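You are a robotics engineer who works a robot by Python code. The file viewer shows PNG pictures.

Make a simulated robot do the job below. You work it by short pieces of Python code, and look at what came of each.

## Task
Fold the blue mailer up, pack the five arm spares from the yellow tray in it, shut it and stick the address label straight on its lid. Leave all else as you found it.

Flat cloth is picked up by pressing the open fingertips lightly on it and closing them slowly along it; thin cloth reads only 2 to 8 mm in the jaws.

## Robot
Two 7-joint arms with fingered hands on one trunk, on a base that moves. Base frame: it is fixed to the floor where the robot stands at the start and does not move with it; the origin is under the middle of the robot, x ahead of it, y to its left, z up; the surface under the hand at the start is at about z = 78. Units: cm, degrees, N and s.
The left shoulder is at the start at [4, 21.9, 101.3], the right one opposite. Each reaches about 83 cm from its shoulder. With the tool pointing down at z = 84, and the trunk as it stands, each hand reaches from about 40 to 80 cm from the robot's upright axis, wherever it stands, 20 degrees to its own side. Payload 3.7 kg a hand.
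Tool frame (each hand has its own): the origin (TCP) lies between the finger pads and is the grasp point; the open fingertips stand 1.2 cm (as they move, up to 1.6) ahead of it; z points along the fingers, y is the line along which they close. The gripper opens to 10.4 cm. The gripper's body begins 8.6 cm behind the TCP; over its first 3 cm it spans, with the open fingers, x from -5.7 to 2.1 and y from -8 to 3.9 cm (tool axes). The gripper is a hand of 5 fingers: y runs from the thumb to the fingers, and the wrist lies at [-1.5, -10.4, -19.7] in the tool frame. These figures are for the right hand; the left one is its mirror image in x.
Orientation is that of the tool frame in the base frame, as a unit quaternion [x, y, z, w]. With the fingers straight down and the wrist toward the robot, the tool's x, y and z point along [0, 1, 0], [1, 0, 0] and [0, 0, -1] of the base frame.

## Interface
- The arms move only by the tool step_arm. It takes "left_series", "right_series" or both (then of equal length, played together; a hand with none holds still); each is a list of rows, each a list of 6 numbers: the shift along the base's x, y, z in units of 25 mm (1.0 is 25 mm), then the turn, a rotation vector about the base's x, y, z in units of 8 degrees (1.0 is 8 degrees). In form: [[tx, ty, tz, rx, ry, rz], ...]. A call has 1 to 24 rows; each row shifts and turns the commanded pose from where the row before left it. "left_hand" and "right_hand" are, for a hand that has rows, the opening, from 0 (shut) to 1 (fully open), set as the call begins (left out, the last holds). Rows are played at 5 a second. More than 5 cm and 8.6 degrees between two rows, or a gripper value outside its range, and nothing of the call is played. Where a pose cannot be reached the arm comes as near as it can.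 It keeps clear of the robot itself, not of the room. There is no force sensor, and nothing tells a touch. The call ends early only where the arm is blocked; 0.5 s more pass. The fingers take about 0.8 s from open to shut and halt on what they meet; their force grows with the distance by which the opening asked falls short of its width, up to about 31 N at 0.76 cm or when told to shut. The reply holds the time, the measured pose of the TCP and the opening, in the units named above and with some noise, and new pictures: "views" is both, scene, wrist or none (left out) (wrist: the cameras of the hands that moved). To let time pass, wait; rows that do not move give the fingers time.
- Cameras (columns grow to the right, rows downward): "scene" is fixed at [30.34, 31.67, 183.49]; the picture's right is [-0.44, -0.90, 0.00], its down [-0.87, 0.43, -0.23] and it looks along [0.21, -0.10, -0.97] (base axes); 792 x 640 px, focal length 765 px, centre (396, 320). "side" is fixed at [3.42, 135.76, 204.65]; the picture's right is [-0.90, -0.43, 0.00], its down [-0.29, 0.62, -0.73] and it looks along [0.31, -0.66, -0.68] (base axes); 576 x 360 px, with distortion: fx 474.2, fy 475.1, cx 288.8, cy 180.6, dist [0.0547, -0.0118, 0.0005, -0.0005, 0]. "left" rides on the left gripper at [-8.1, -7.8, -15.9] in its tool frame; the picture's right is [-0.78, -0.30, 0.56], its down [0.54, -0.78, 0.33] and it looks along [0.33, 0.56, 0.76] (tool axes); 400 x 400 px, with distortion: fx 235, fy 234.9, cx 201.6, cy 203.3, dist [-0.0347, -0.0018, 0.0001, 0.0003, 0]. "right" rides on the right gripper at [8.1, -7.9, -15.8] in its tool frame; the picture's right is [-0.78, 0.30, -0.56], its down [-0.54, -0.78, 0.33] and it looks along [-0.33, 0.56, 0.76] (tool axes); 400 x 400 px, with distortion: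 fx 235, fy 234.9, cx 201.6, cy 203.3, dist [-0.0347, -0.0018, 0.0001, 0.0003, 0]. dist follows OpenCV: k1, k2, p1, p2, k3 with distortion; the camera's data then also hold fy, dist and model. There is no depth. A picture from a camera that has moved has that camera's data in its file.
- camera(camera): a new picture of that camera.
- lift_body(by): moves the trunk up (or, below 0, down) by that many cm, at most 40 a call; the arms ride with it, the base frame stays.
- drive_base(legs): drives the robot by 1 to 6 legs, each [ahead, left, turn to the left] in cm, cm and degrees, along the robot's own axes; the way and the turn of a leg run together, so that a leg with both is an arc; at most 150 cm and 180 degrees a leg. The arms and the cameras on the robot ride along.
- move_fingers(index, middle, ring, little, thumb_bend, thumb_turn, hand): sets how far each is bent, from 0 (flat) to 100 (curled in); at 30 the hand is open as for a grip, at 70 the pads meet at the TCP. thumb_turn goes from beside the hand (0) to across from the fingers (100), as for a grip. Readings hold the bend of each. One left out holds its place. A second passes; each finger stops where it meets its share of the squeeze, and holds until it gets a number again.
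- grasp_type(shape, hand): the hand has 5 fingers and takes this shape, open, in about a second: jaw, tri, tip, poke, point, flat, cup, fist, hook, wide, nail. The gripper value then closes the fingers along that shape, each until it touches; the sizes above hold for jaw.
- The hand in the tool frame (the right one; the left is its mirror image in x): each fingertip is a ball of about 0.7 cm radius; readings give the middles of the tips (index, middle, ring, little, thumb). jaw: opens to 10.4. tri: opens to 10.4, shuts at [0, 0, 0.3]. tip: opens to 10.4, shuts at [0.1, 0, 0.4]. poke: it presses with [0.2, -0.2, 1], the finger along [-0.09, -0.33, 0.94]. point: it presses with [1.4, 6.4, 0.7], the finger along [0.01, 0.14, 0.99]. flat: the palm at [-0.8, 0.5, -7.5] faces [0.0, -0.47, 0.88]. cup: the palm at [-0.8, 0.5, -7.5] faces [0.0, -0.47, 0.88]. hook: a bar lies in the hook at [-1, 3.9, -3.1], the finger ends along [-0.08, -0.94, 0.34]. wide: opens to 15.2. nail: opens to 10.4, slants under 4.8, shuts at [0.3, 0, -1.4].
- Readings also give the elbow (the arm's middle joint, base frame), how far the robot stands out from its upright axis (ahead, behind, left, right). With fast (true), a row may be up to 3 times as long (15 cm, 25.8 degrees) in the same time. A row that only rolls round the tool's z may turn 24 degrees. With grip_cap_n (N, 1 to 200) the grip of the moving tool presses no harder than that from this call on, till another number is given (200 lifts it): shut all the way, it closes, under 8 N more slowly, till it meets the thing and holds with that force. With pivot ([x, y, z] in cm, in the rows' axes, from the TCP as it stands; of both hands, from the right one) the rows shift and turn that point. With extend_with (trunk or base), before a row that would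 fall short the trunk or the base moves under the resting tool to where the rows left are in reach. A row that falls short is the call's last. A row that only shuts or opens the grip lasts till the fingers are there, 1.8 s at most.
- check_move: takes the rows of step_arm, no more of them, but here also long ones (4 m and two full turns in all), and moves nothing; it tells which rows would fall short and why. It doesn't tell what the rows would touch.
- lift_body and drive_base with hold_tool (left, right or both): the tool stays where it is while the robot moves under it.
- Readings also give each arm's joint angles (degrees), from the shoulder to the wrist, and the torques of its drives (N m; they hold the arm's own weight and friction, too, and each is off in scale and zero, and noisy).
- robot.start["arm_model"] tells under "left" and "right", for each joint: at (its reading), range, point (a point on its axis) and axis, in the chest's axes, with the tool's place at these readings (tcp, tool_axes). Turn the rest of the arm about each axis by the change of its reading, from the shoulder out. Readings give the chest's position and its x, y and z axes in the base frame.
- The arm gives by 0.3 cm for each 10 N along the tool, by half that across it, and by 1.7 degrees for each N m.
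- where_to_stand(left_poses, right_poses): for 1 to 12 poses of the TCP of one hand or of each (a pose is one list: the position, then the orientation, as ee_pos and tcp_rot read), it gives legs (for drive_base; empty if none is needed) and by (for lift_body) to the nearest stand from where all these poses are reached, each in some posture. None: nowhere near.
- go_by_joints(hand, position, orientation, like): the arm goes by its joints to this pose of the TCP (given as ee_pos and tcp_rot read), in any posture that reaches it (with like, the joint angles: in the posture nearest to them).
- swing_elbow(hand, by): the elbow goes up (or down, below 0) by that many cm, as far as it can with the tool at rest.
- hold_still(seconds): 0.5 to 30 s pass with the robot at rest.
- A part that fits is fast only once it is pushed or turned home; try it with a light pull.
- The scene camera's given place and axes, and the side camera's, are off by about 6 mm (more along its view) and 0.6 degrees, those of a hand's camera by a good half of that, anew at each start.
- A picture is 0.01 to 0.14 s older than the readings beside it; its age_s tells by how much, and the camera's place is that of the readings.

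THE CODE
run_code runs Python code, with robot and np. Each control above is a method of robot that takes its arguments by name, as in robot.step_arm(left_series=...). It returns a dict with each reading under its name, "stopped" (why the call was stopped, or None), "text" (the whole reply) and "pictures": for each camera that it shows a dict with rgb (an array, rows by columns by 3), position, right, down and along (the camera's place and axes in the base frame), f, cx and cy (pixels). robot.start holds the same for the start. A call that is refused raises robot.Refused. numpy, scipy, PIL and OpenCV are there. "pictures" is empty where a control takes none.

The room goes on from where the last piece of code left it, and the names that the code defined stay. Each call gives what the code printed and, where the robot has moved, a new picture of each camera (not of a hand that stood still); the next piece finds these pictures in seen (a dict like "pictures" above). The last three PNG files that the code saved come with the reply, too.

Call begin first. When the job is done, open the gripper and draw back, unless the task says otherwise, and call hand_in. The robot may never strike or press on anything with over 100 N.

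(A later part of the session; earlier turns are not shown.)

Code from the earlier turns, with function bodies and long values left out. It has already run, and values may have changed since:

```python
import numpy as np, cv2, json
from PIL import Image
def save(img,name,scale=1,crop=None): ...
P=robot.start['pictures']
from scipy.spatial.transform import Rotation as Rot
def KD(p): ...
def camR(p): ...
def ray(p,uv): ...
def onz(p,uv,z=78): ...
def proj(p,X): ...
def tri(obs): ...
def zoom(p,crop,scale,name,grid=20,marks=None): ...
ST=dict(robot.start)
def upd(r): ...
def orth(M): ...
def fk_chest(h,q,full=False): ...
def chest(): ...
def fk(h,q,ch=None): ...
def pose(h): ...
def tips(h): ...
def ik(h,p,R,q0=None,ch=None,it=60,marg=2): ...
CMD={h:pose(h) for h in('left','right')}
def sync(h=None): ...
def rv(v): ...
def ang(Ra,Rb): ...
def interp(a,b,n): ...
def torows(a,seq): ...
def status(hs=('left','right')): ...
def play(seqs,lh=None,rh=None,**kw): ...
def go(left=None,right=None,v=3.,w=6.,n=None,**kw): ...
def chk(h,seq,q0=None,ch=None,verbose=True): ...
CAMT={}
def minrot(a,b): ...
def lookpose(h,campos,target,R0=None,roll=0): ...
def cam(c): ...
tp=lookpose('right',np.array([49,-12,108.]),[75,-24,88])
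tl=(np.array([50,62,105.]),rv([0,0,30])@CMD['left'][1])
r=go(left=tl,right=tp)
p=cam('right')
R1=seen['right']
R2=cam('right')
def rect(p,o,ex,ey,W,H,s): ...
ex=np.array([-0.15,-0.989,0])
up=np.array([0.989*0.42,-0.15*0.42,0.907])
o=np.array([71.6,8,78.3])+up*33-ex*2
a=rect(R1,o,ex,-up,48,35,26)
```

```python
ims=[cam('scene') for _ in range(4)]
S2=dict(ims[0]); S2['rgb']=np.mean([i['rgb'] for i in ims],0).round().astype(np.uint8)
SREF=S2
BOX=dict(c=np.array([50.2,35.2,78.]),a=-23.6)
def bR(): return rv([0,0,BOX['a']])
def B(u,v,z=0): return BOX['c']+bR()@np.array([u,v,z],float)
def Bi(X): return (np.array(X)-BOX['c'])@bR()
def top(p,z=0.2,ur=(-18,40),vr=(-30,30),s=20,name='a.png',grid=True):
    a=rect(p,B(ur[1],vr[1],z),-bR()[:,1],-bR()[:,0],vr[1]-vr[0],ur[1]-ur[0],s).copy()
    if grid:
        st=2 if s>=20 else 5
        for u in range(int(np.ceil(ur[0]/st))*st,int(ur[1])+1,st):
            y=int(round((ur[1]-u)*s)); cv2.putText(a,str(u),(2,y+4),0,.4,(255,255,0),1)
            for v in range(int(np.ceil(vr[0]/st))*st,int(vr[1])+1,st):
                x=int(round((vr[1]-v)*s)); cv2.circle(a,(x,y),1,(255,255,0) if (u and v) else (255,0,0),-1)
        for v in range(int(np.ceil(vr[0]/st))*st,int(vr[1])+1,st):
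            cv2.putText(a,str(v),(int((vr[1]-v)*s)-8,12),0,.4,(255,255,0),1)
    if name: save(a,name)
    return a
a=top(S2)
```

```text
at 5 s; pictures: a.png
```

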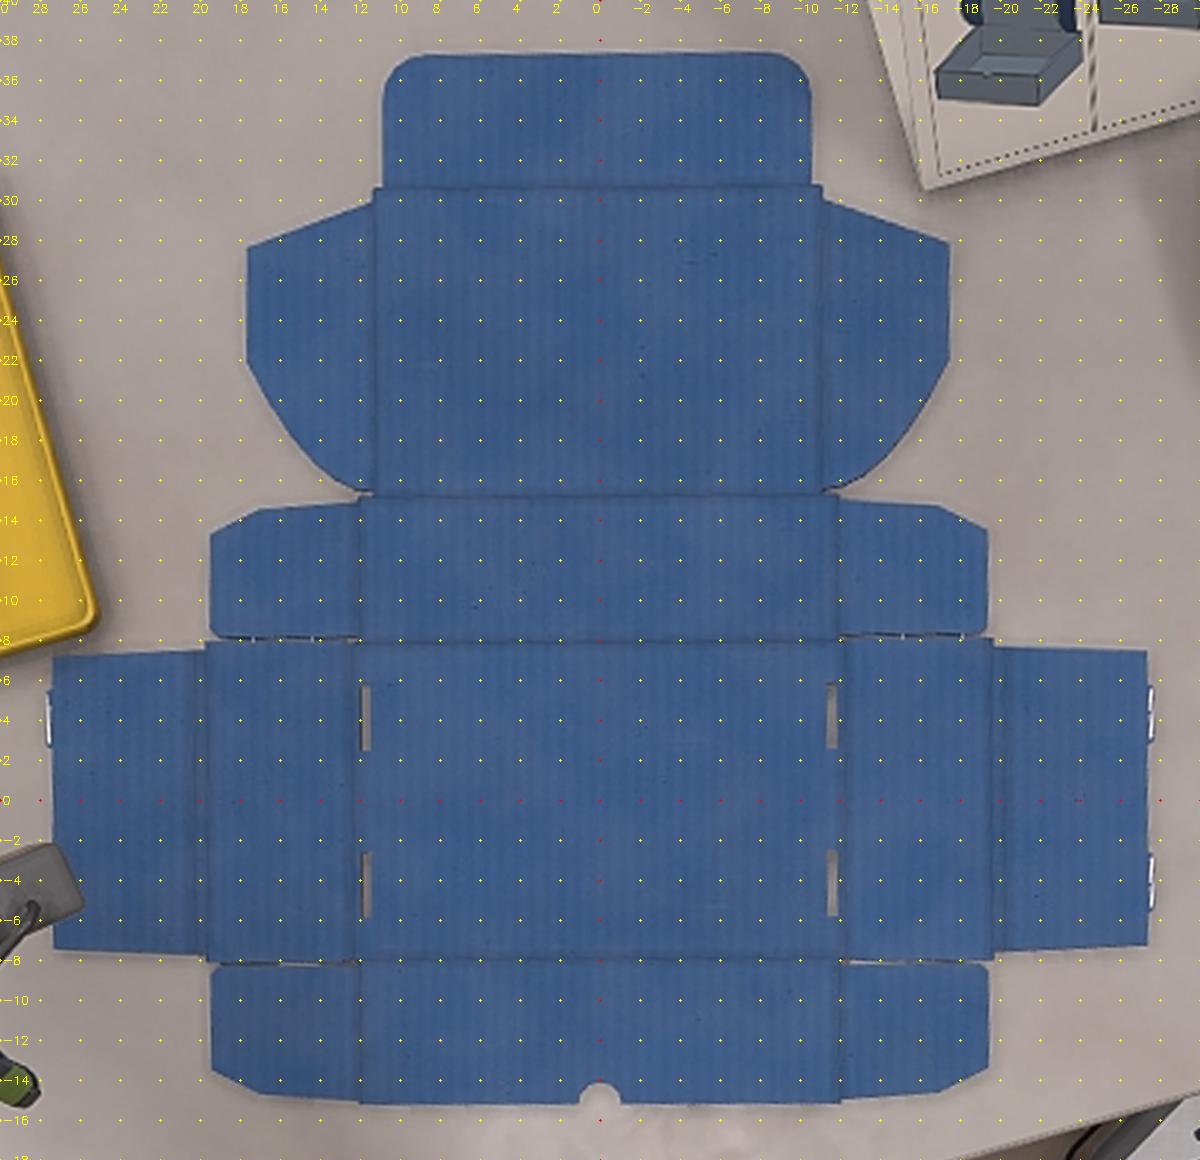

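```python
R0=Rot.from_quat([.7071,.7071,0,0]).as_matrix()
go(right=([48,-30,100],R0),left=([48,35,103],rv([0,-10,10])@R0)); status()
r=upd(robot.lift_body(by=12)); sync(); status()
tgt=B(-54,0); x,y,hd=ST['robot x, y, heading']; print(tgt,x,y,hd)
print(ST['stands out'],ST['chest position'])
```

```text
left p [ 47.9   34.69 103.12] err [-0.1  -0.31  0.12] 0.3deg w 10.35 q [  79   61  -33  111   62 -105   41]
right p [ 47.6  -30.1  100.14] err [-0.4  -0.1   0.14] 0.3deg w 10.36 q [  99   63  -64  107 -101   94 -139]
left p [ 48.05  34.73 114.98] err [0. 0. 0.] 0.0deg w 10.35 q [  78   61  -33  111   62 -104   41]
right p [ 47.69 -30.09 111.92] err [0. 0. 0.] 0.0deg w 10.36 q [  99   63  -64  108 -101   94 -139]
[ 0.72 56.82 78.  ] 0.0 0.3 -0.2
[55.4, 36.3, 56.9, 56.8] [0.16, 0.02, 113.23]
at 10 s; pictures: scene, right, left, side
```

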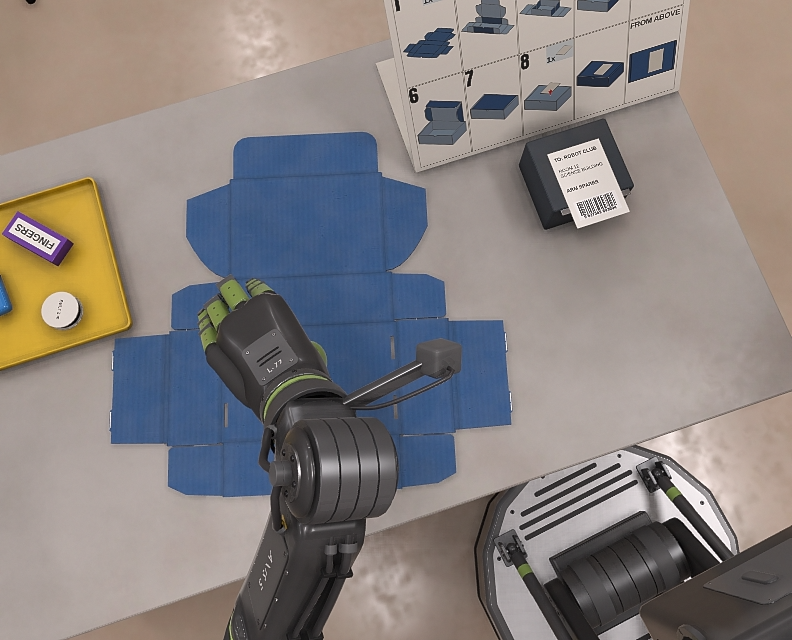

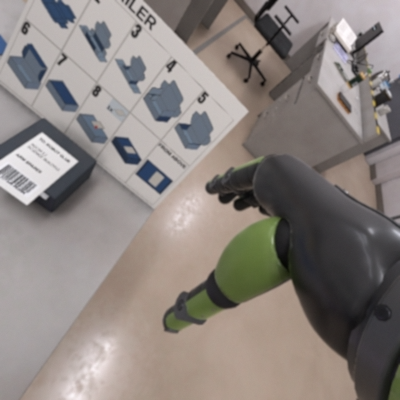

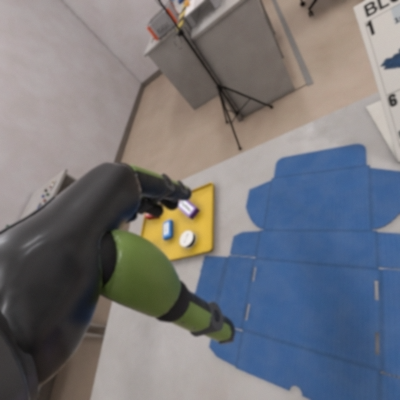

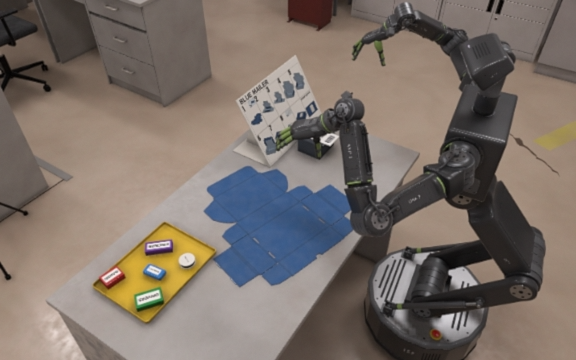

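```python
r=upd(robot.drive_base(legs=[[0.5,56.5,0],[0,0,-23.4]])); sync(); print(r['text'])
```

```text
t: 14.6
left_ee_pos: [58.18, 70.58, 115.13]
left_tcp_rot: [0.78, 0.62, 0.049, 0.072]
left_grip_width: 10.35
left_shape: jaw
left_bend: [30.0, 30.0, 30.0, 30.0, 30.0, 97.0]
left_fingertips: [[-0.5, 5.84, 0.3], [1.08, 5.9, 0.41], [2.79, 6.0, 0.01], [4.32, 5.66, -1.9], [-0.04, -5.93, 0.16]]
left_joint angles: [78.3, 60.8, -32.6, 111.0, 61.9, -104.6, 40.6]
left_joint torques: [8.54, 3.17, 4.47, 0.14, -0.74, 1.15, -0.13]
left_elbow: [38.28, 94.23, 111.73]
right_ee_pos: [32.73, 10.86, 112.16]
right_tcp_rot: [0.833, 0.553, 0.002, -0.001]
right_grip_width: 10.36
right_shape: jaw
right_bend: [30.0, 30.0, 30.0, 30.0, 30.0, 97.0]
right_fingertips: [[0.62, 5.76, 0.28], [-1.04, 5.93, 0.43], [-2.8, 5.89, -0.03], [-4.32, 5.74, -1.94], [-0.02, -5.88, 0.17]]
right_joint angles: [98.7, 63.4, -63.8, 107.7, -101.4, 93.8, -139.0]
right_joint torques: [12.21, -3.78, 6.37, -2.39, -0.31, -0.54, 0.04]
right_elbow: [-0.97, 3.99, 116.5]
trunk travel left (down, up): [-36.9, 10.2]
robot x, y, heading: [0.62, 57.12, -23.1]
stands out: [55.4, 36.3, 56.9, 56.8]
chest position: [0.53, 57.22, 113.06]
chest axes: [[0.9208, -0.3901, -0.0015], [0.3901, 0.9208, -0.0004], [0.0016, -0.0003, 1.0]]
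at 15 s; pictures: scene, right, left, side
```

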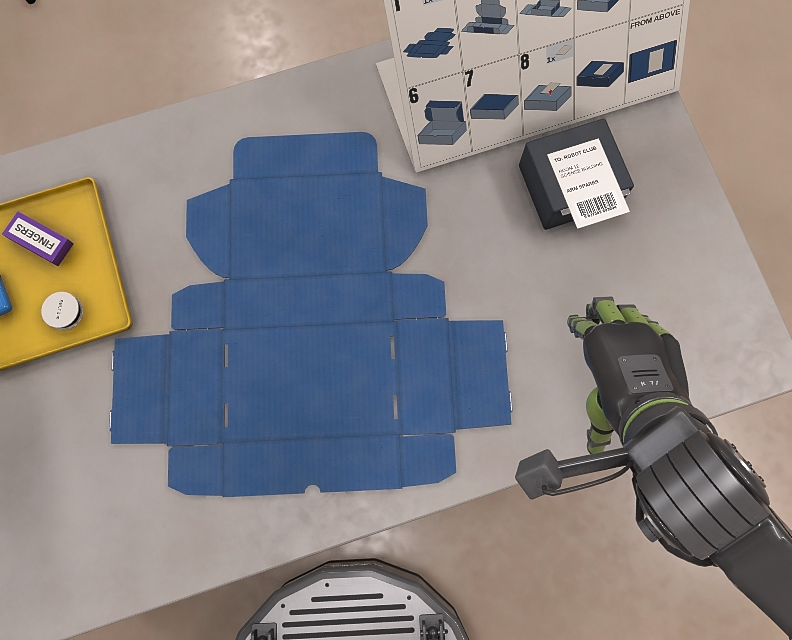

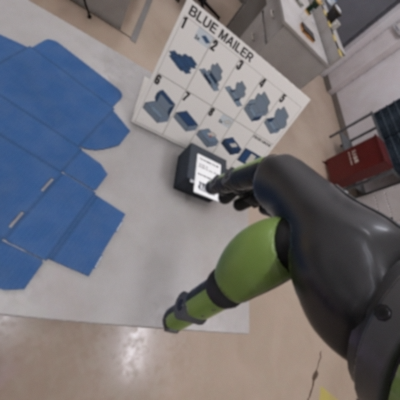

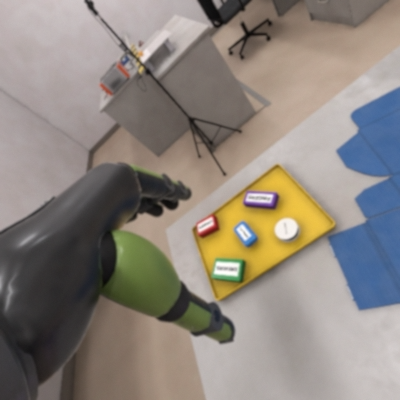

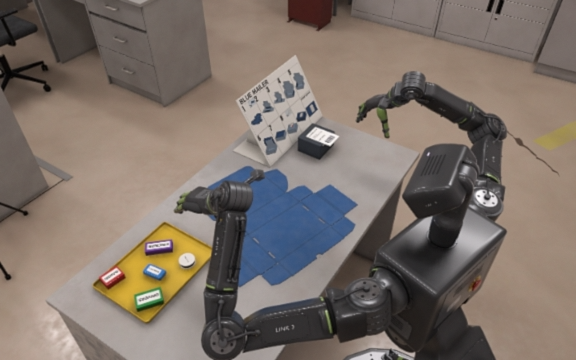

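```python
def TR(z,y):
    # tool orientation from z and y given in the box frame
    z=np.array(z,float);z/=np.linalg.norm(z);y=np.array(y,float);y=y-z*(y@z);y/=np.linalg.norm(y)
    return bR()@np.array([np.cross(y,z),y,z]).T
tp=(B(-4,-8,58),TR([0,1,0],[1,0,0]))
chk('right',interp(CMD['right'],tp,20))
go(right=tp); status()
def handpic(h='right',p=None,s=22):
    p=p or cam('scene'); c,R=pose(h)
    # picture in the tool's y (right) / z (down) plane through x=0
    a=rect(p,c+R@np.array([0,-13,-22.]),R[:,1],R[:,2],26,27,s).copy()
    for y in range(-12,13,2):
        for z in range(-20,5,2): cv2.circle(a,(int((y+13)*s),int((z+22)*s)),1,(255,0,0) if y==0 or z==0 else (255,255,0),-1)
    for t in ST[h+'_fingertips']: cv2.circle(a,(int((t[1]+13)*s),int((t[2]+22)*s)),int(.7*s),(0,255,255),1)
    return a
SH={}; pics=[]
for shp,o in(('jaw',1),('jaw',0),('nail',0.45),('nail',0.0)):
    if ST['right_shape']!=shp: upd(robot.grasp_type(shape=shp,hand='right'))
    go(right=(None,None),rh=o,n=4)
    print(shp,o,ST['right_bend'],ST['right_fingertips'],ST['right_grip_width']); SH[shp,o]=(ST['right_bend'],ST['right_fingertips'])
    pics.append(handpic())
save(np.vstack([np.hstack(pics[:2]),np.hstack(pics[2:])]),'a.png')
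```

```text
right max err 0.00 q [ 90.  49. -47. 100. -85.  42. -87.]
left p [ 58.16  70.59 115.14] err [-0.02  0.01  0.01] 0.0deg w 10.35 q [  77   61  -32  112   62 -104   41]
right p [ 43.3   29.62 135.83] err [-0.03  0.15 -0.17] 0.3deg w 10.36 q [ 88  49 -46 102 -85  42 -86]
jaw 1 [30.0, 30.0, 30.0, 30.0, 30.0, 97.0] [[0.62, 5.76, 0.28], [-1.04, 5.93, 0.43], [-2.8, 5.89, -0.03], [-4.32, 5.74, -1.94], [-0.02, -5.88, 0.17]] 10.36
jaw 0 [70.0, 72.0, 71.0, 71.0, 75.0, 100.0] [[0.73, 0.38, 0.47], [-1.28, 0.1, 0.31], [-2.64, 0.34, 0.0], [-4.3, 0.59, -1.17], [-0.16, 0.23, -0.01]] 0.0
nail 0.45 [61.0, 93.0, 95.0, 96.0, 39.0, 100.0] [[0.1, 3.06, -1.41], [-0.96, -0.29, -4.69], [-2.55, -0.66, -5.51], [-3.73, -0.86, -6.23], [0.09, -3.11, -1.41]] 4.72
nail 0.0 [77.0, 96.0, 98.0, 100.0, 51.0, 100.0] [[0.41, 0.27, -1.43], [-0.96, -0.33, -5.27], [-2.55, -0.72, -6.02], [-3.49, -0.78, -6.69], [0.19, -0.66, -1.49]] 0.0
at 31 s; pictures: scene, right, side, a.png
```

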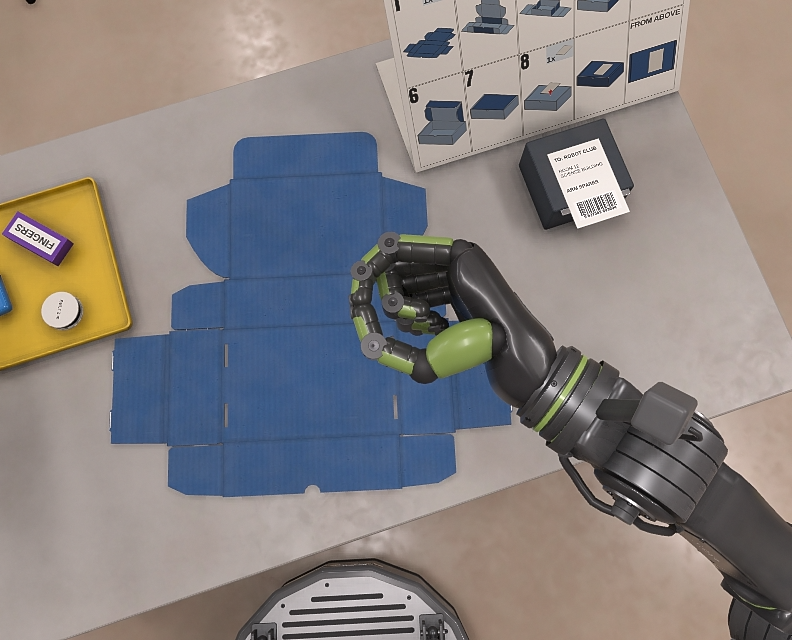

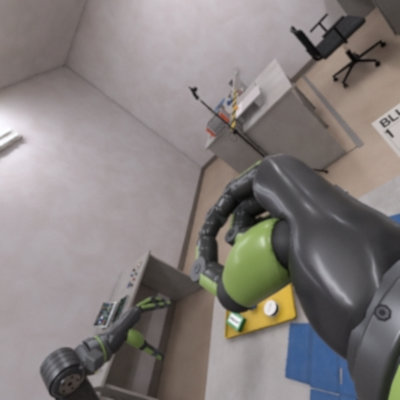

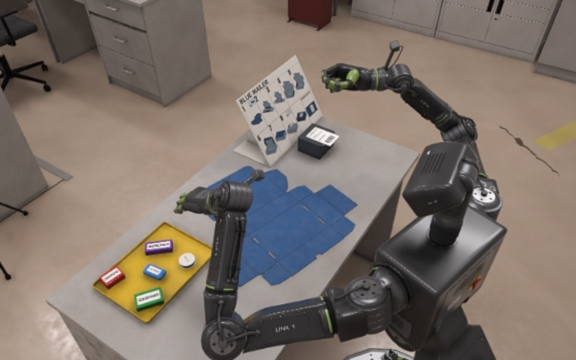

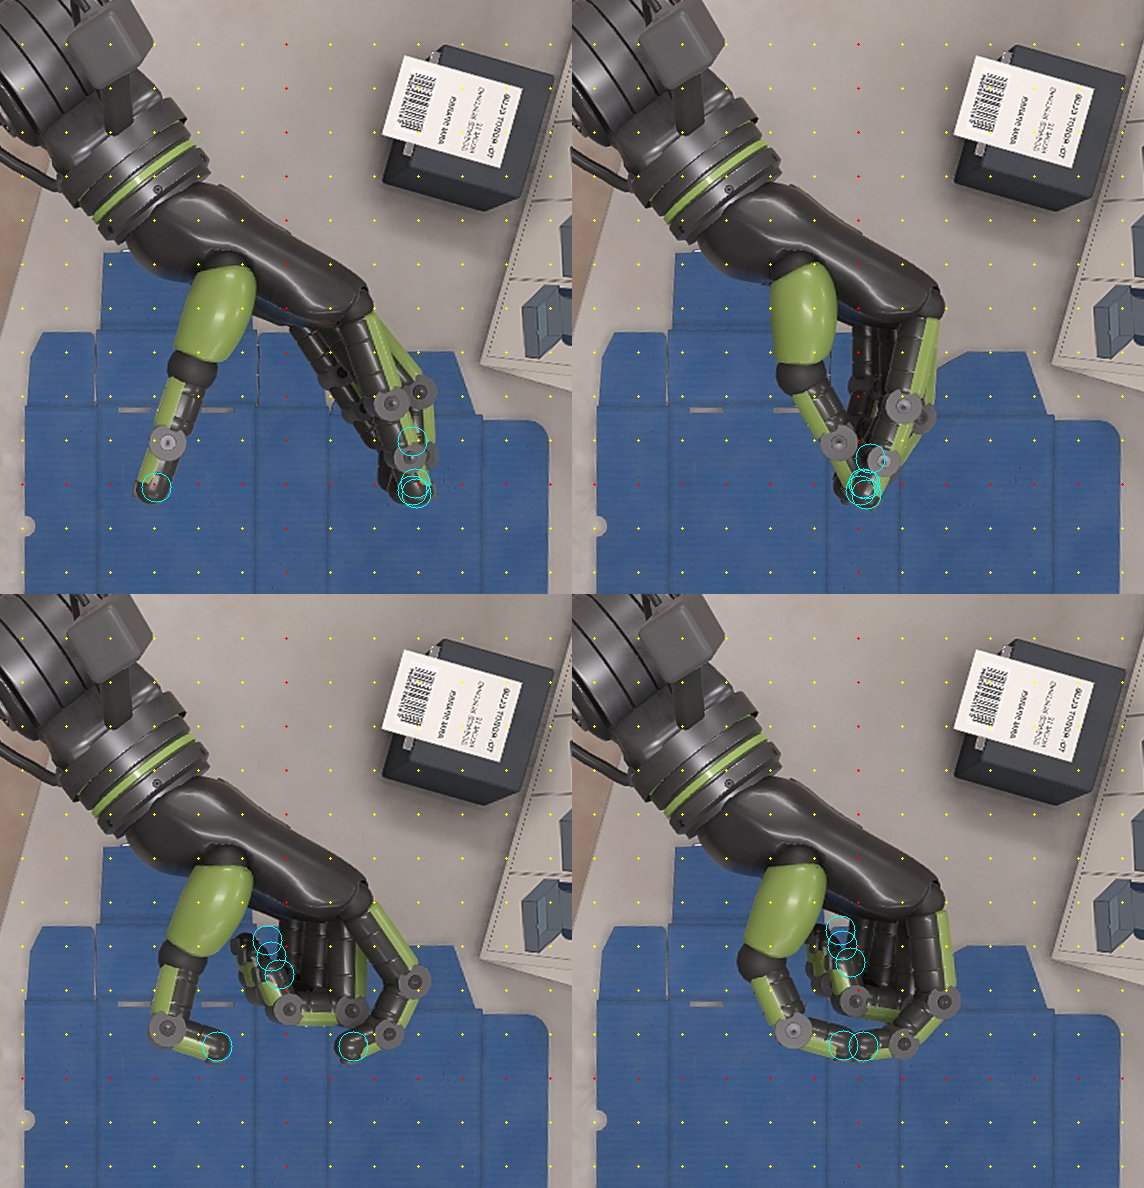

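```python
go(right=(None,None),rh=0.45,n=4)
ims=[cam('scene') for _ in range(3)]; pp=dict(ims[0]); pp['rgb']=np.mean([i['rgb'] for i in ims],0).round().astype(np.uint8)
c,R=pose('right'); a=rect(pp,c+R@np.array([0,-8,-7.]),R[:,1],R[:,2],16,8,70); save(a,'c.png')
pics=[]
for shp,o in(('nail',1),('poke',None),('point',None),('flat',None),('hook',None),('wide',None),('tip',1),('tip',0.05),('fist',None)):
    if ST['right_shape']!=shp: upd(robot.grasp_type(shape=shp,hand='right'))
    if o is not None: go(right=(None,None),rh=o,n=4)
    print(shp,o,ST['right_bend'],ST['right_fingertips'],ST['right_grip_width']); SH[shp,o]=(ST['right_bend'],ST['right_fingertips'])
    pics.append(handpic(s=17))
save(np.vstack([np.hstack(pics[i:i+3]) for i in(0,3,6)]),'a.png')
upd(robot.grasp_type(shape='jaw',hand='right'))
pics=[]; FB={}
for b,tb,tt in((0,0,100),(15,15,100),(30,30,100),(45,50,100),(60,30,50),(75,30,0),(88,0,0),(100,60,0),(0,100,100)):
    upd(robot.move_fingers(index=b,middle=b,ring=b,little=b,thumb_bend=tb,thumb_turn=tt,hand='right'))
    print(b,tb,tt,ST['right_bend'],ST['right_fingertips']); FB[b,tb,tt]=ST['right_fingertips']
    pics.append(handpic(s=17))
save(np.vstack([np.hstack(pics[i:i+3]) for i in(0,3,6)]),'b.png')
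```

```text
nail 1 [31.0, 93.0, 95.0, 96.0, 34.0, 97.0] [[-0.05, 5.8, 0.23], [-0.91, -0.4, -4.7], [-2.52, -0.68, -5.5], [-3.69, -0.81, -6.24], [0.04, -5.98, 0.11]] 9.87
poke None [71.0, 90.0, 92.0, 92.0, 100.0, 88.0] [[0.34, 0.0, 0.28], [-0.97, -0.35, -4.31], [-2.52, -0.68, -5.17], [-3.77, -0.76, -5.51], [1.4, -0.01, -3.69]] 0.02
point None [27.0, 96.0, 96.0, 96.0, 100.0, 58.0] [[1.31, 6.24, 0.17], [-0.98, -0.83, -5.21], [-2.48, -1.01, -5.75], [-3.72, -0.94, -6.08], [1.89, 3.26, -2.72]] 0.02
flat None [2.0, 6.0, 4.0, 15.0, 33.0, 23.0] [[1.1, 9.25, -2.01], [-1.14, 9.98, -1.23], [-3.35, 9.28, -1.89], [-5.49, 6.67, -2.82], [4.32, 5.5, -4.68]] 0.02
hook None [58.0, 51.0, 53.0, 62.0, 74.0, 14.0] [[0.76, 3.43, -1.61], [-1.16, 3.89, -0.9], [-2.86, 3.6, -1.3], [-4.85, 2.49, -2.77], [4.93, 4.96, -4.32]] 4.02
wide None [17.0, 18.0, 18.0, 3.0, 0.0, 76.0] [[0.63, 8.03, -1.32], [-1.1, 7.94, -1.14], [-2.6, 7.71, -1.42], [-4.69, 7.51, -3.52], [0.98, -7.71, -0.91]] 12.81
tip 1 [30.0, 93.0, 95.0, 96.0, 32.0, 98.0] [[0.03, 5.75, 0.21], [-0.91, -0.31, -4.68], [-2.5, -0.76, -5.51], [-3.64, -0.79, -6.17], [-0.03, -5.85, 0.18]] 10.19
tip 0.05 [67.0, 93.0, 95.0, 96.0, 69.0, 100.0] [[0.21, 0.93, 0.38], [-0.82, -0.31, -4.7], [-2.5, -0.76, -5.51], [-3.64, -0.79, -6.17], [0.01, -1.01, 0.28]] 0.4
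fist None [99.0, 98.0, 97.0, 96.0, 87.0, 65.0] [[0.62, -0.47, -5.61], [-0.99, -0.74, -5.46], [-2.53, -1.11, -5.73], [-3.83, -1.08, -6.15], [2.12, 2.06, -2.12]] 0.01
0 0 100 [15.0, 5.0, 0.0, 12.0, 7.0, 94.0] [[0.98, 7.76, -0.66], [-0.99, 10.05, -1.39], [-3.22, 9.74, -2.32], [-5.15, 6.94, -2.82], [0.31, -7.56, -0.6]]
15 15 100 [15.0, 15.0, 15.0, 15.0, 16.0, 99.0] [[0.99, 7.91, -0.84], [-1.02, 8.56, -0.33], [-2.97, 8.13, -0.87], [-4.79, 6.75, -2.61], [0.08, -7.2, -0.34]]
30 30 100 [31.0, 29.0, 30.0, 31.0, 35.0, 97.0] [[0.57, 5.9, 0.2], [-1.12, 6.02, 0.33], [-2.82, 5.82, 0.01], [-4.31, 5.59, -1.84], [0.09, -6.07, 0.18]]
45 50 100 [45.0, 45.0, 45.0, 45.0, 49.0, 100.0] [[0.62, 4.05, 0.41], [-1.02, 3.98, 0.47], [-2.71, 3.99, 0.03], [-4.31, 4.25, -1.39], [0.0, -3.44, 0.25]]
60 30 50 [60.0, 60.0, 60.0, 60.0, 33.0, 60.0] [[0.57, 2.03, 0.41], [-1.09, 2.0, 0.37], [-2.63, 2.04, 0.0], [-4.31, 2.3, -1.23], [5.75, -5.92, -1.18]]
75 30 0 [75.0, 75.0, 75.0, 75.0, 30.0, 16.0] [[0.54, -0.37, -0.26], [-1.01, -0.32, -0.62], [-2.58, -0.32, -1.0], [-3.7, 0.03, -1.85], [10.15, -3.99, -5.87]]
88 0 0 [83.0, 87.0, 86.0, 84.0, 6.0, 0.0] [[0.45, -1.44, -2.21], [-0.97, -1.54, -3.16], [-2.46, -1.72, -3.37], [-3.55, -1.49, -3.39], [10.77, -4.33, -8.88]]
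100 60 0 [93.0, 99.0, 98.0, 93.0, 47.0, 7.0] [[0.4, -1.64, -4.4], [-0.84, -1.03, -5.59], [-2.29, -1.25, -5.86], [-2.96, -1.64, -5.23], [9.59, 0.54, -6.61]]
0 100 100 [73.0, 77.0, 78.0, 76.0, 100.0, 19.0] [[0.58, 1.19, -1.12], [-0.97, 0.8, -2.04], [-2.69, 0.25, -2.5], [-4.27, 0.02, -2.2], [3.35, 3.8, -4.26]]
at 58 s; pictures: scene, right, side, c.png, a.png, b.png
```

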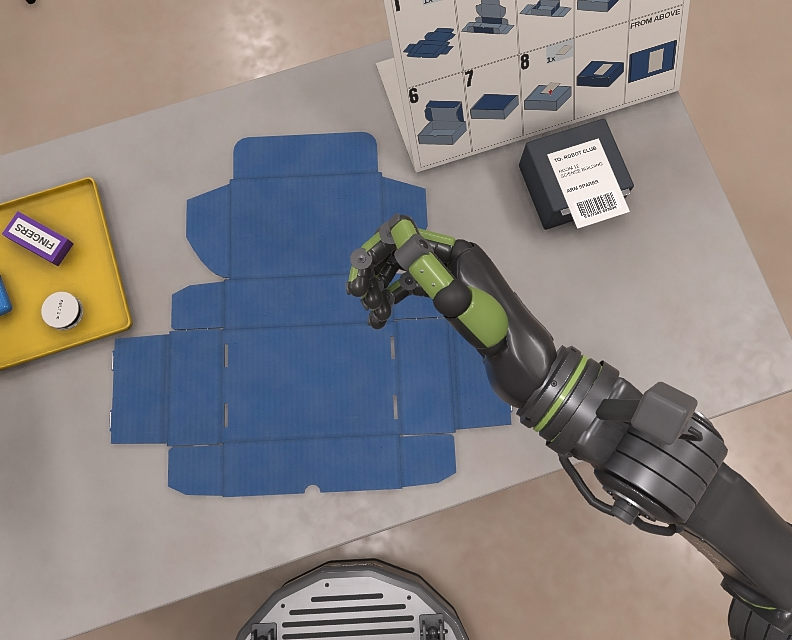

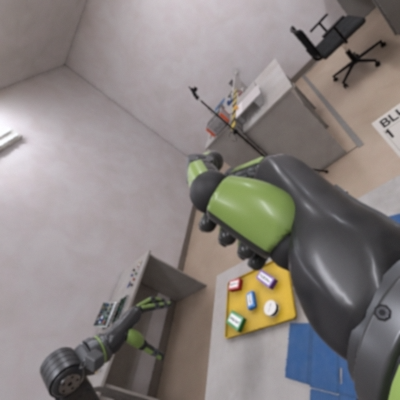

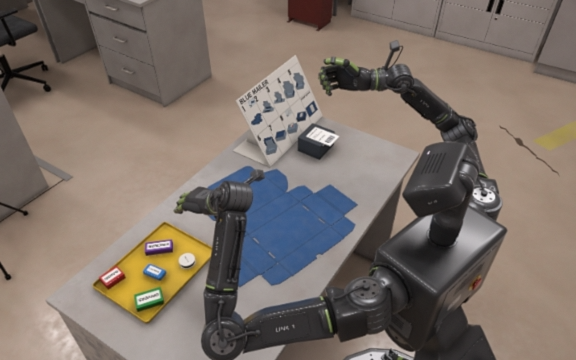

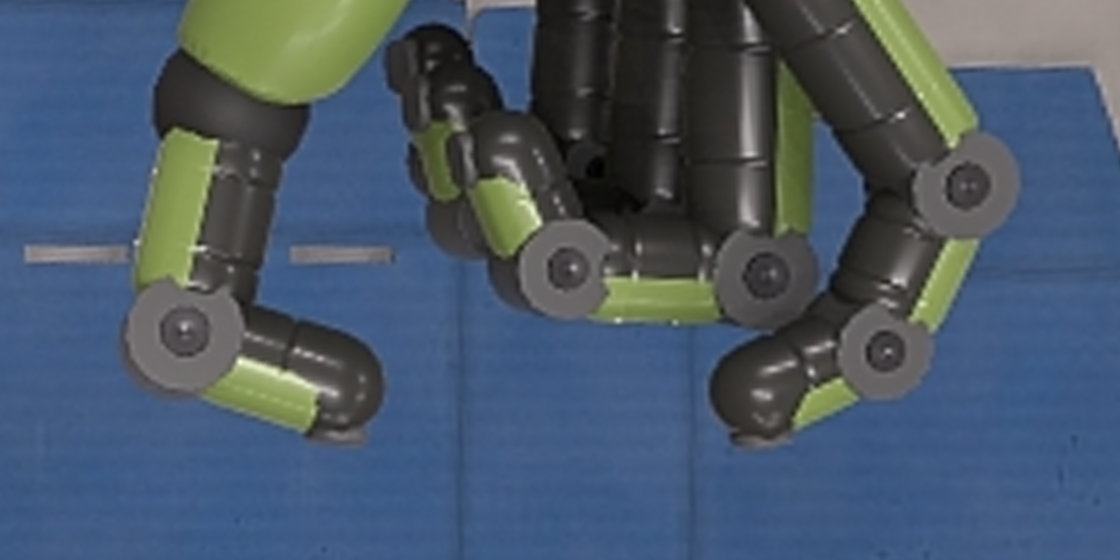

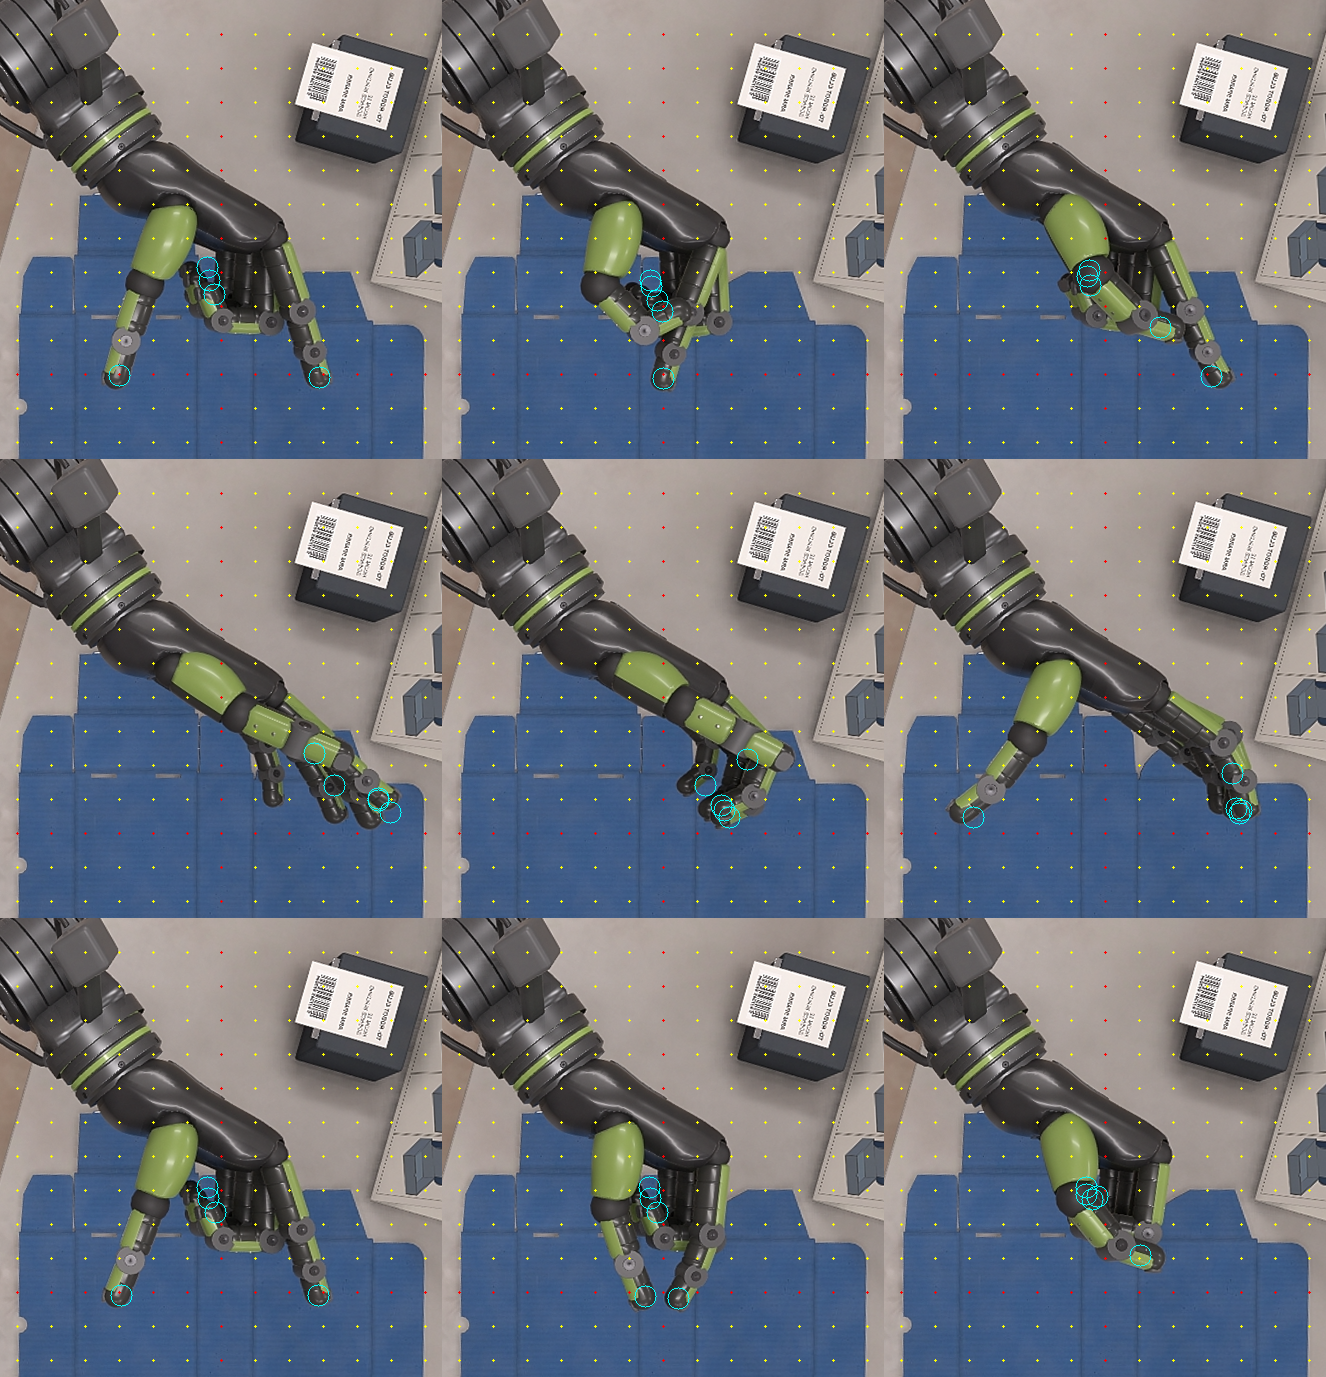

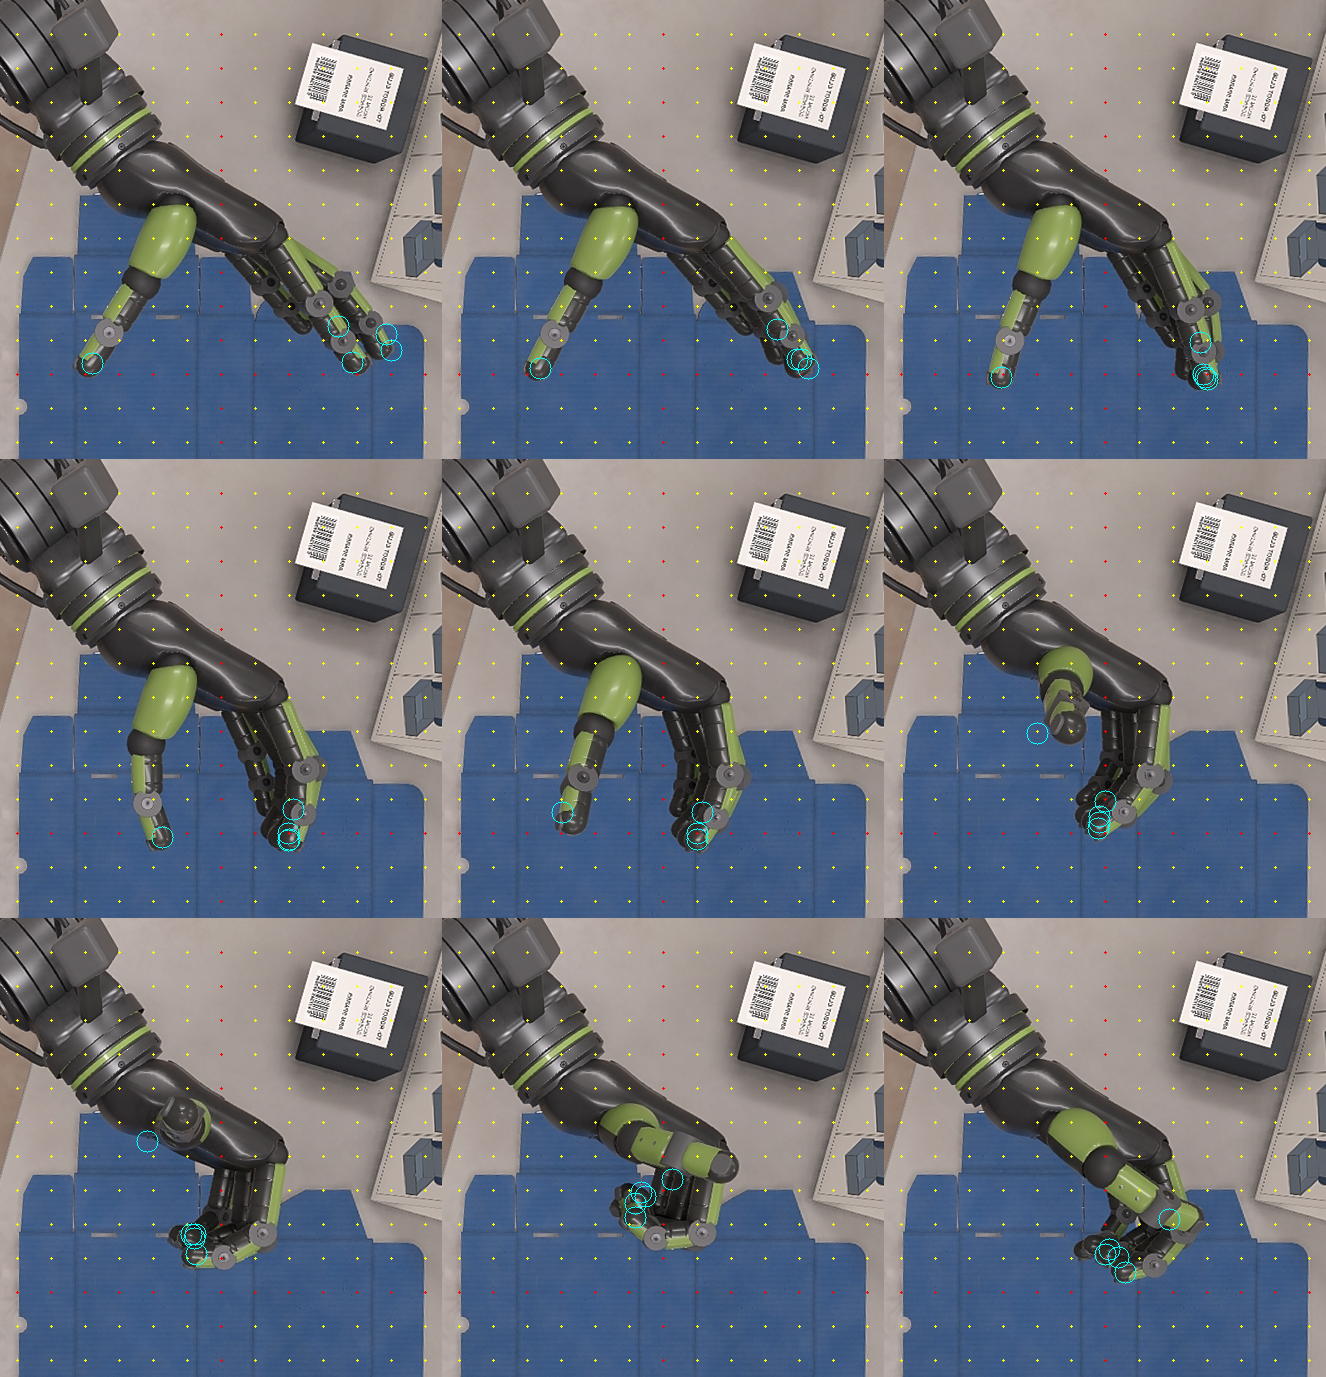

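```python
def D(yaw=0,pitch=0,roll=0):
    # pitch>0: fingers lean toward tool +y (forward); roll>0: fingers lean to the left of the yawed frame
    return bR()@rv([0,0,yaw])@rv([0,-pitch,0])@rv([roll,0,0])@R0
def mir(h,v):
    v=np.array(v,float).copy()
    if h=='left': v[...,0]*=-1
    return v
def at(pt,off,R): return (np.array(pt)-R@np.array(off,float),R)
ANG=dict(F=0,Bk=0,FL=0,FR=0,BL=0,BR=0,L=0,R=0,L2=0,R2=0,lid=0,tuck=0,DL=0,DR=0)
def H(p,axis,a):
    M=np.eye(4); R=rv(np.array(axis,float)*a); M[:3,:3]=R; M[:3,3]=np.array(p)-R@np.array(p,float); return M
def panels(A=None):
    A=dict(ANG,**(A or {})); z=0.1; out={}
    def add(n,M,pts): out[n]=(M,np.array([(M@np.r_[p,z,1])[:3] for p in pts]))
    I=np.eye(4); add('base',I,[(-7.95,-12.3),(7.95,-12.3),(7.95,12.3),(-7.95,12.3)])
    MF=H([-7.95,0,z],[0,1,0],A['F']); add('F',MF,[(-7.95,-12.05),(-15.2,-12.05),(-15.2,12.05),(-7.95,12.05)])
    MB=H([7.95,0,z],[0,-1,0],A['Bk']); add('Bk',MB,[(7.95,-12.05),(15.25,-12.05),(15.25,12.05),(7.95,12.05)])
    ML=MB@H([15.25,0,z],[0,-1,0],A['lid']); add('lid',ML,[(15.25,-11.2),(30.7,-11.2),(30.7,11.2),(15.25,11.2)])
    add('tuck',ML@H([30.7,0,z],[0,-1,0],A['tuck']),[(30.7,-10.7),(35.4,-10.7),(36.8,-10.1),(37.35,-8.7),(37.35,8.7),(36.8,10.1),(35.4,10.7),(30.7,10.7)])
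    for s,n in((1,'L'),(-1,'R')):
        add('F'+n,MF@H([0,12.05*s,z],[s,0,0],A['F'+n]),[(-8.2,12.05*s),(-8.2,19.45*s),(-13.45,19.45*s),(-14.6,17*s),(-15,12.05*s)])
        add('B'+n,MB@H([0,12.05*s,z],[s,0,0],A['B'+n]),[(8.2,12.05*s),(8.2,19.45*s),(13.4,19.45*s),(14.6,17*s),(15,12.05*s)])
        M1=H([0,12.3*s,z],[s,0,0],A[n]); add(n,M1,[(-8,12.3*s),(-8,19.7*s),(8,19.7*s),(8,12.3*s)])
        M2=M1@H([0,19.7*s,z],[s,0,0],A[n+'2']/2)@H([0,20.4*s,z],[s,0,0],A[n+'2']/2); add(n+'2',M2,[(-7.6,20.4*s),(-7.3,27.35*s),(7.3,27.35*s),(7.6,20.4*s)])
        add('D'+n,ML@H([0,11.2*s,z],[s,0,0],A['D'+n]),[(15.5,11.2*s),(15.7,12.5*s),(17,14.4*s),(19,15.9*s),(22,17.55*s),(27.7,17.55*s),(30,11.2*s)])
    return out
def W(X): return BOX['c']+np.array(X)@bR().T
def overlay(p,A=None,scale=2.5,crop=None,name='a.png',only=None):
    Hh,Ww=p['rgb'].shape[:2]; crop=crop or (0,0,Ww,Hh)
    a=np.array(Image.fromarray(p['rgb']).crop(crop).resize((int((crop[2]-crop[0])*scale),int((crop[3]-crop[1])*scale)),Image.BICUBIC))
    for n,(M,pts) in panels(A).items():
        if only and n not in only: continue
        Xw=W(pts)
        if ((Xw-p['position'])@camR(p)[2]).min()<2: continue
        uv=(proj(p,Xw)-crop[:2]+.5)*scale
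        if np.abs(uv).max()<1e4: cv2.polylines(a,[np.round(uv*16).astype(np.int32)],True,(255,255,0),1,cv2.LINE_AA,4)
    if name: save(a,name)
    return a
def force(h,t0):
    _,_,pts,axs=fk(h,ST[h+'_joint angles']); p=pose(h)[0]
    J=np.cross(axs,(p-pts)/100)
    return -np.linalg.lstsq(J,np.array(ST[h+'_joint torques'])-t0,rcond=None)[0]
upd(robot.grasp_type(shape='flat',hand='right')); upd(robot.grasp_type(shape='nail',hand='right'))
tr=(B(-12,-5,12),D(0)); tl=(B(2,8,12),D(-70))
mid=(B(-8,-14,25),D(10))
chk('right',interp(CMD['right'],mid,15)+interp(mid,tr,5)+interp(tr,(B(-12,-5,0),D(0)),5)); chk('left',interp(CMD['left'],tl,15)+interp(tl,(B(2,8,1),D(-70)),5))
go(right=mid,rh=0.45); go(left=tl,right=tr); status(); print(ST['right_fingertips'],ST['chest position'])
```

```text
right max err 0.00 q [  68.   30.  -98.  117. -153.   84.  -85.]
left max err 0.00 q [ 55.  22. -53.  68.  75. -66. -41.]
left p [55.43 41.71 89.72] err [ 0.19 -0.02 -0.28] 0.4deg w 10.35 q [ 63  24 -50  76  77 -77 -32]
right p [37.16 35.52 89.93] err [-0.04  0.1  -0.07] 0.1deg w 4.63 q [  79   31  -87  126 -136   96  -88]
[[0.11, 3.02, -1.43], [-0.91, -0.39, -4.68], [-2.47, -0.72, -5.5], [-3.6, -0.79, -6.23], [0.05, -3.14, -1.56]] [0.67, 57.12, 113.57]
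at 68 s; pictures: scene, right, left, side
```

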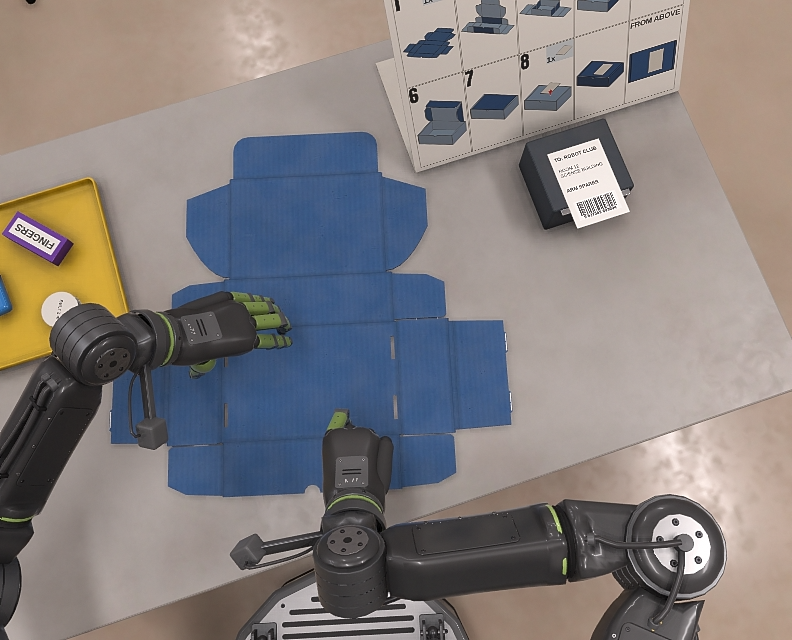

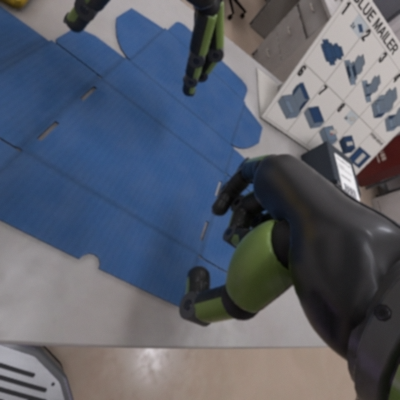

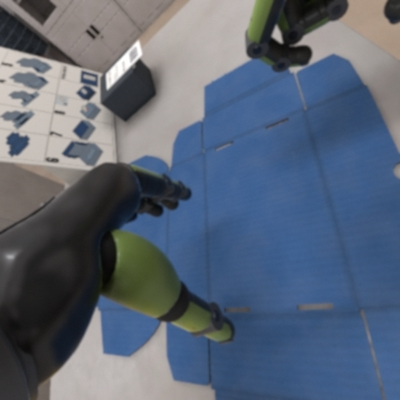

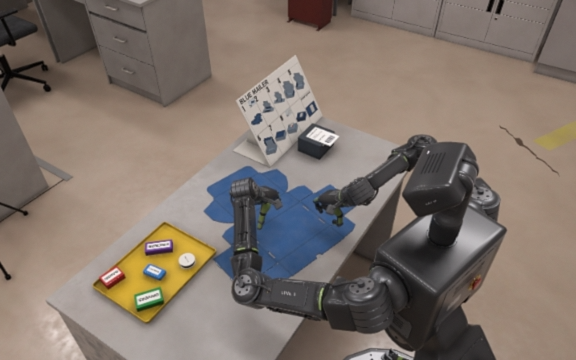

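```python
CAL=[('left',seen['left'],pose('left')),('right',seen['right'],pose('right'))]
a=overlay(seen['left'],name=None,scale=2); b=overlay(seen['right'],name=None,scale=2); save(np.hstack([a,b]),'a.png')
go(left=(B(2,5,2.5),D(-70)))
t0=np.array(ST['left_joint torques']); f0=np.array(ST['left_fingertips'])
for z in np.arange(2.2,0.3,-0.2):
    go(left=(B(2,5,z),None),n=1)
    d=np.array(ST['left_fingertips'])-f0
    print('%.1f'%z,Bi(pose('left')[0]),'tipz',Bi(tips('left'))[:,2],'F',force('left',t0),'dtip',np.linalg.norm(d,axis=1))
    if force('left',t0)[2]>7: break
```

```text
2.2 [2.09 5.04 2.09] tipz [1.8  1.69 2.09 3.99 1.92] F [ 0.26 -0.39  0.32] dtip [0. 0. 0. 0. 0.]
2.0 [1.98 5.01 1.86] tipz [1.57 1.46 1.86 3.76 1.69] F [0.15 0.41 0.92] dtip [0. 0. 0. 0. 0.]
1.8 [2.08 5.01 1.61] tipz [1.32 1.21 1.61 3.51 1.44] F [-0.14  0.63  0.62] dtip [0. 0. 0. 0. 0.]
1.6 [1.95 5.12 1.44] tipz [1.15 1.04 1.44 3.35 1.27] F [0.42 0.27 0.86] dtip [0. 0. 0. 0. 0.]
1.4 [2.   5.08 1.38] tipz [1.1  0.99 1.39 3.3  1.2 ] F [ 1.1  -2.17  2.05] dtip [0. 0. 0. 0. 0.]
1.2 [2.02 5.03 1.31] tipz [1.08 0.97 1.37 3.28 1.08] F [ 0.79 -0.68  4.97] dtip [0. 0. 0. 0. 0.]
1.0 [2.04 5.02 1.27] tipz [1.06 0.96 1.36 3.27 1.02] F [0.56 0.31 7.18] dtip [0. 0. 0. 0. 0.]
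at 73 s; pictures: scene, left, side, a.png
```

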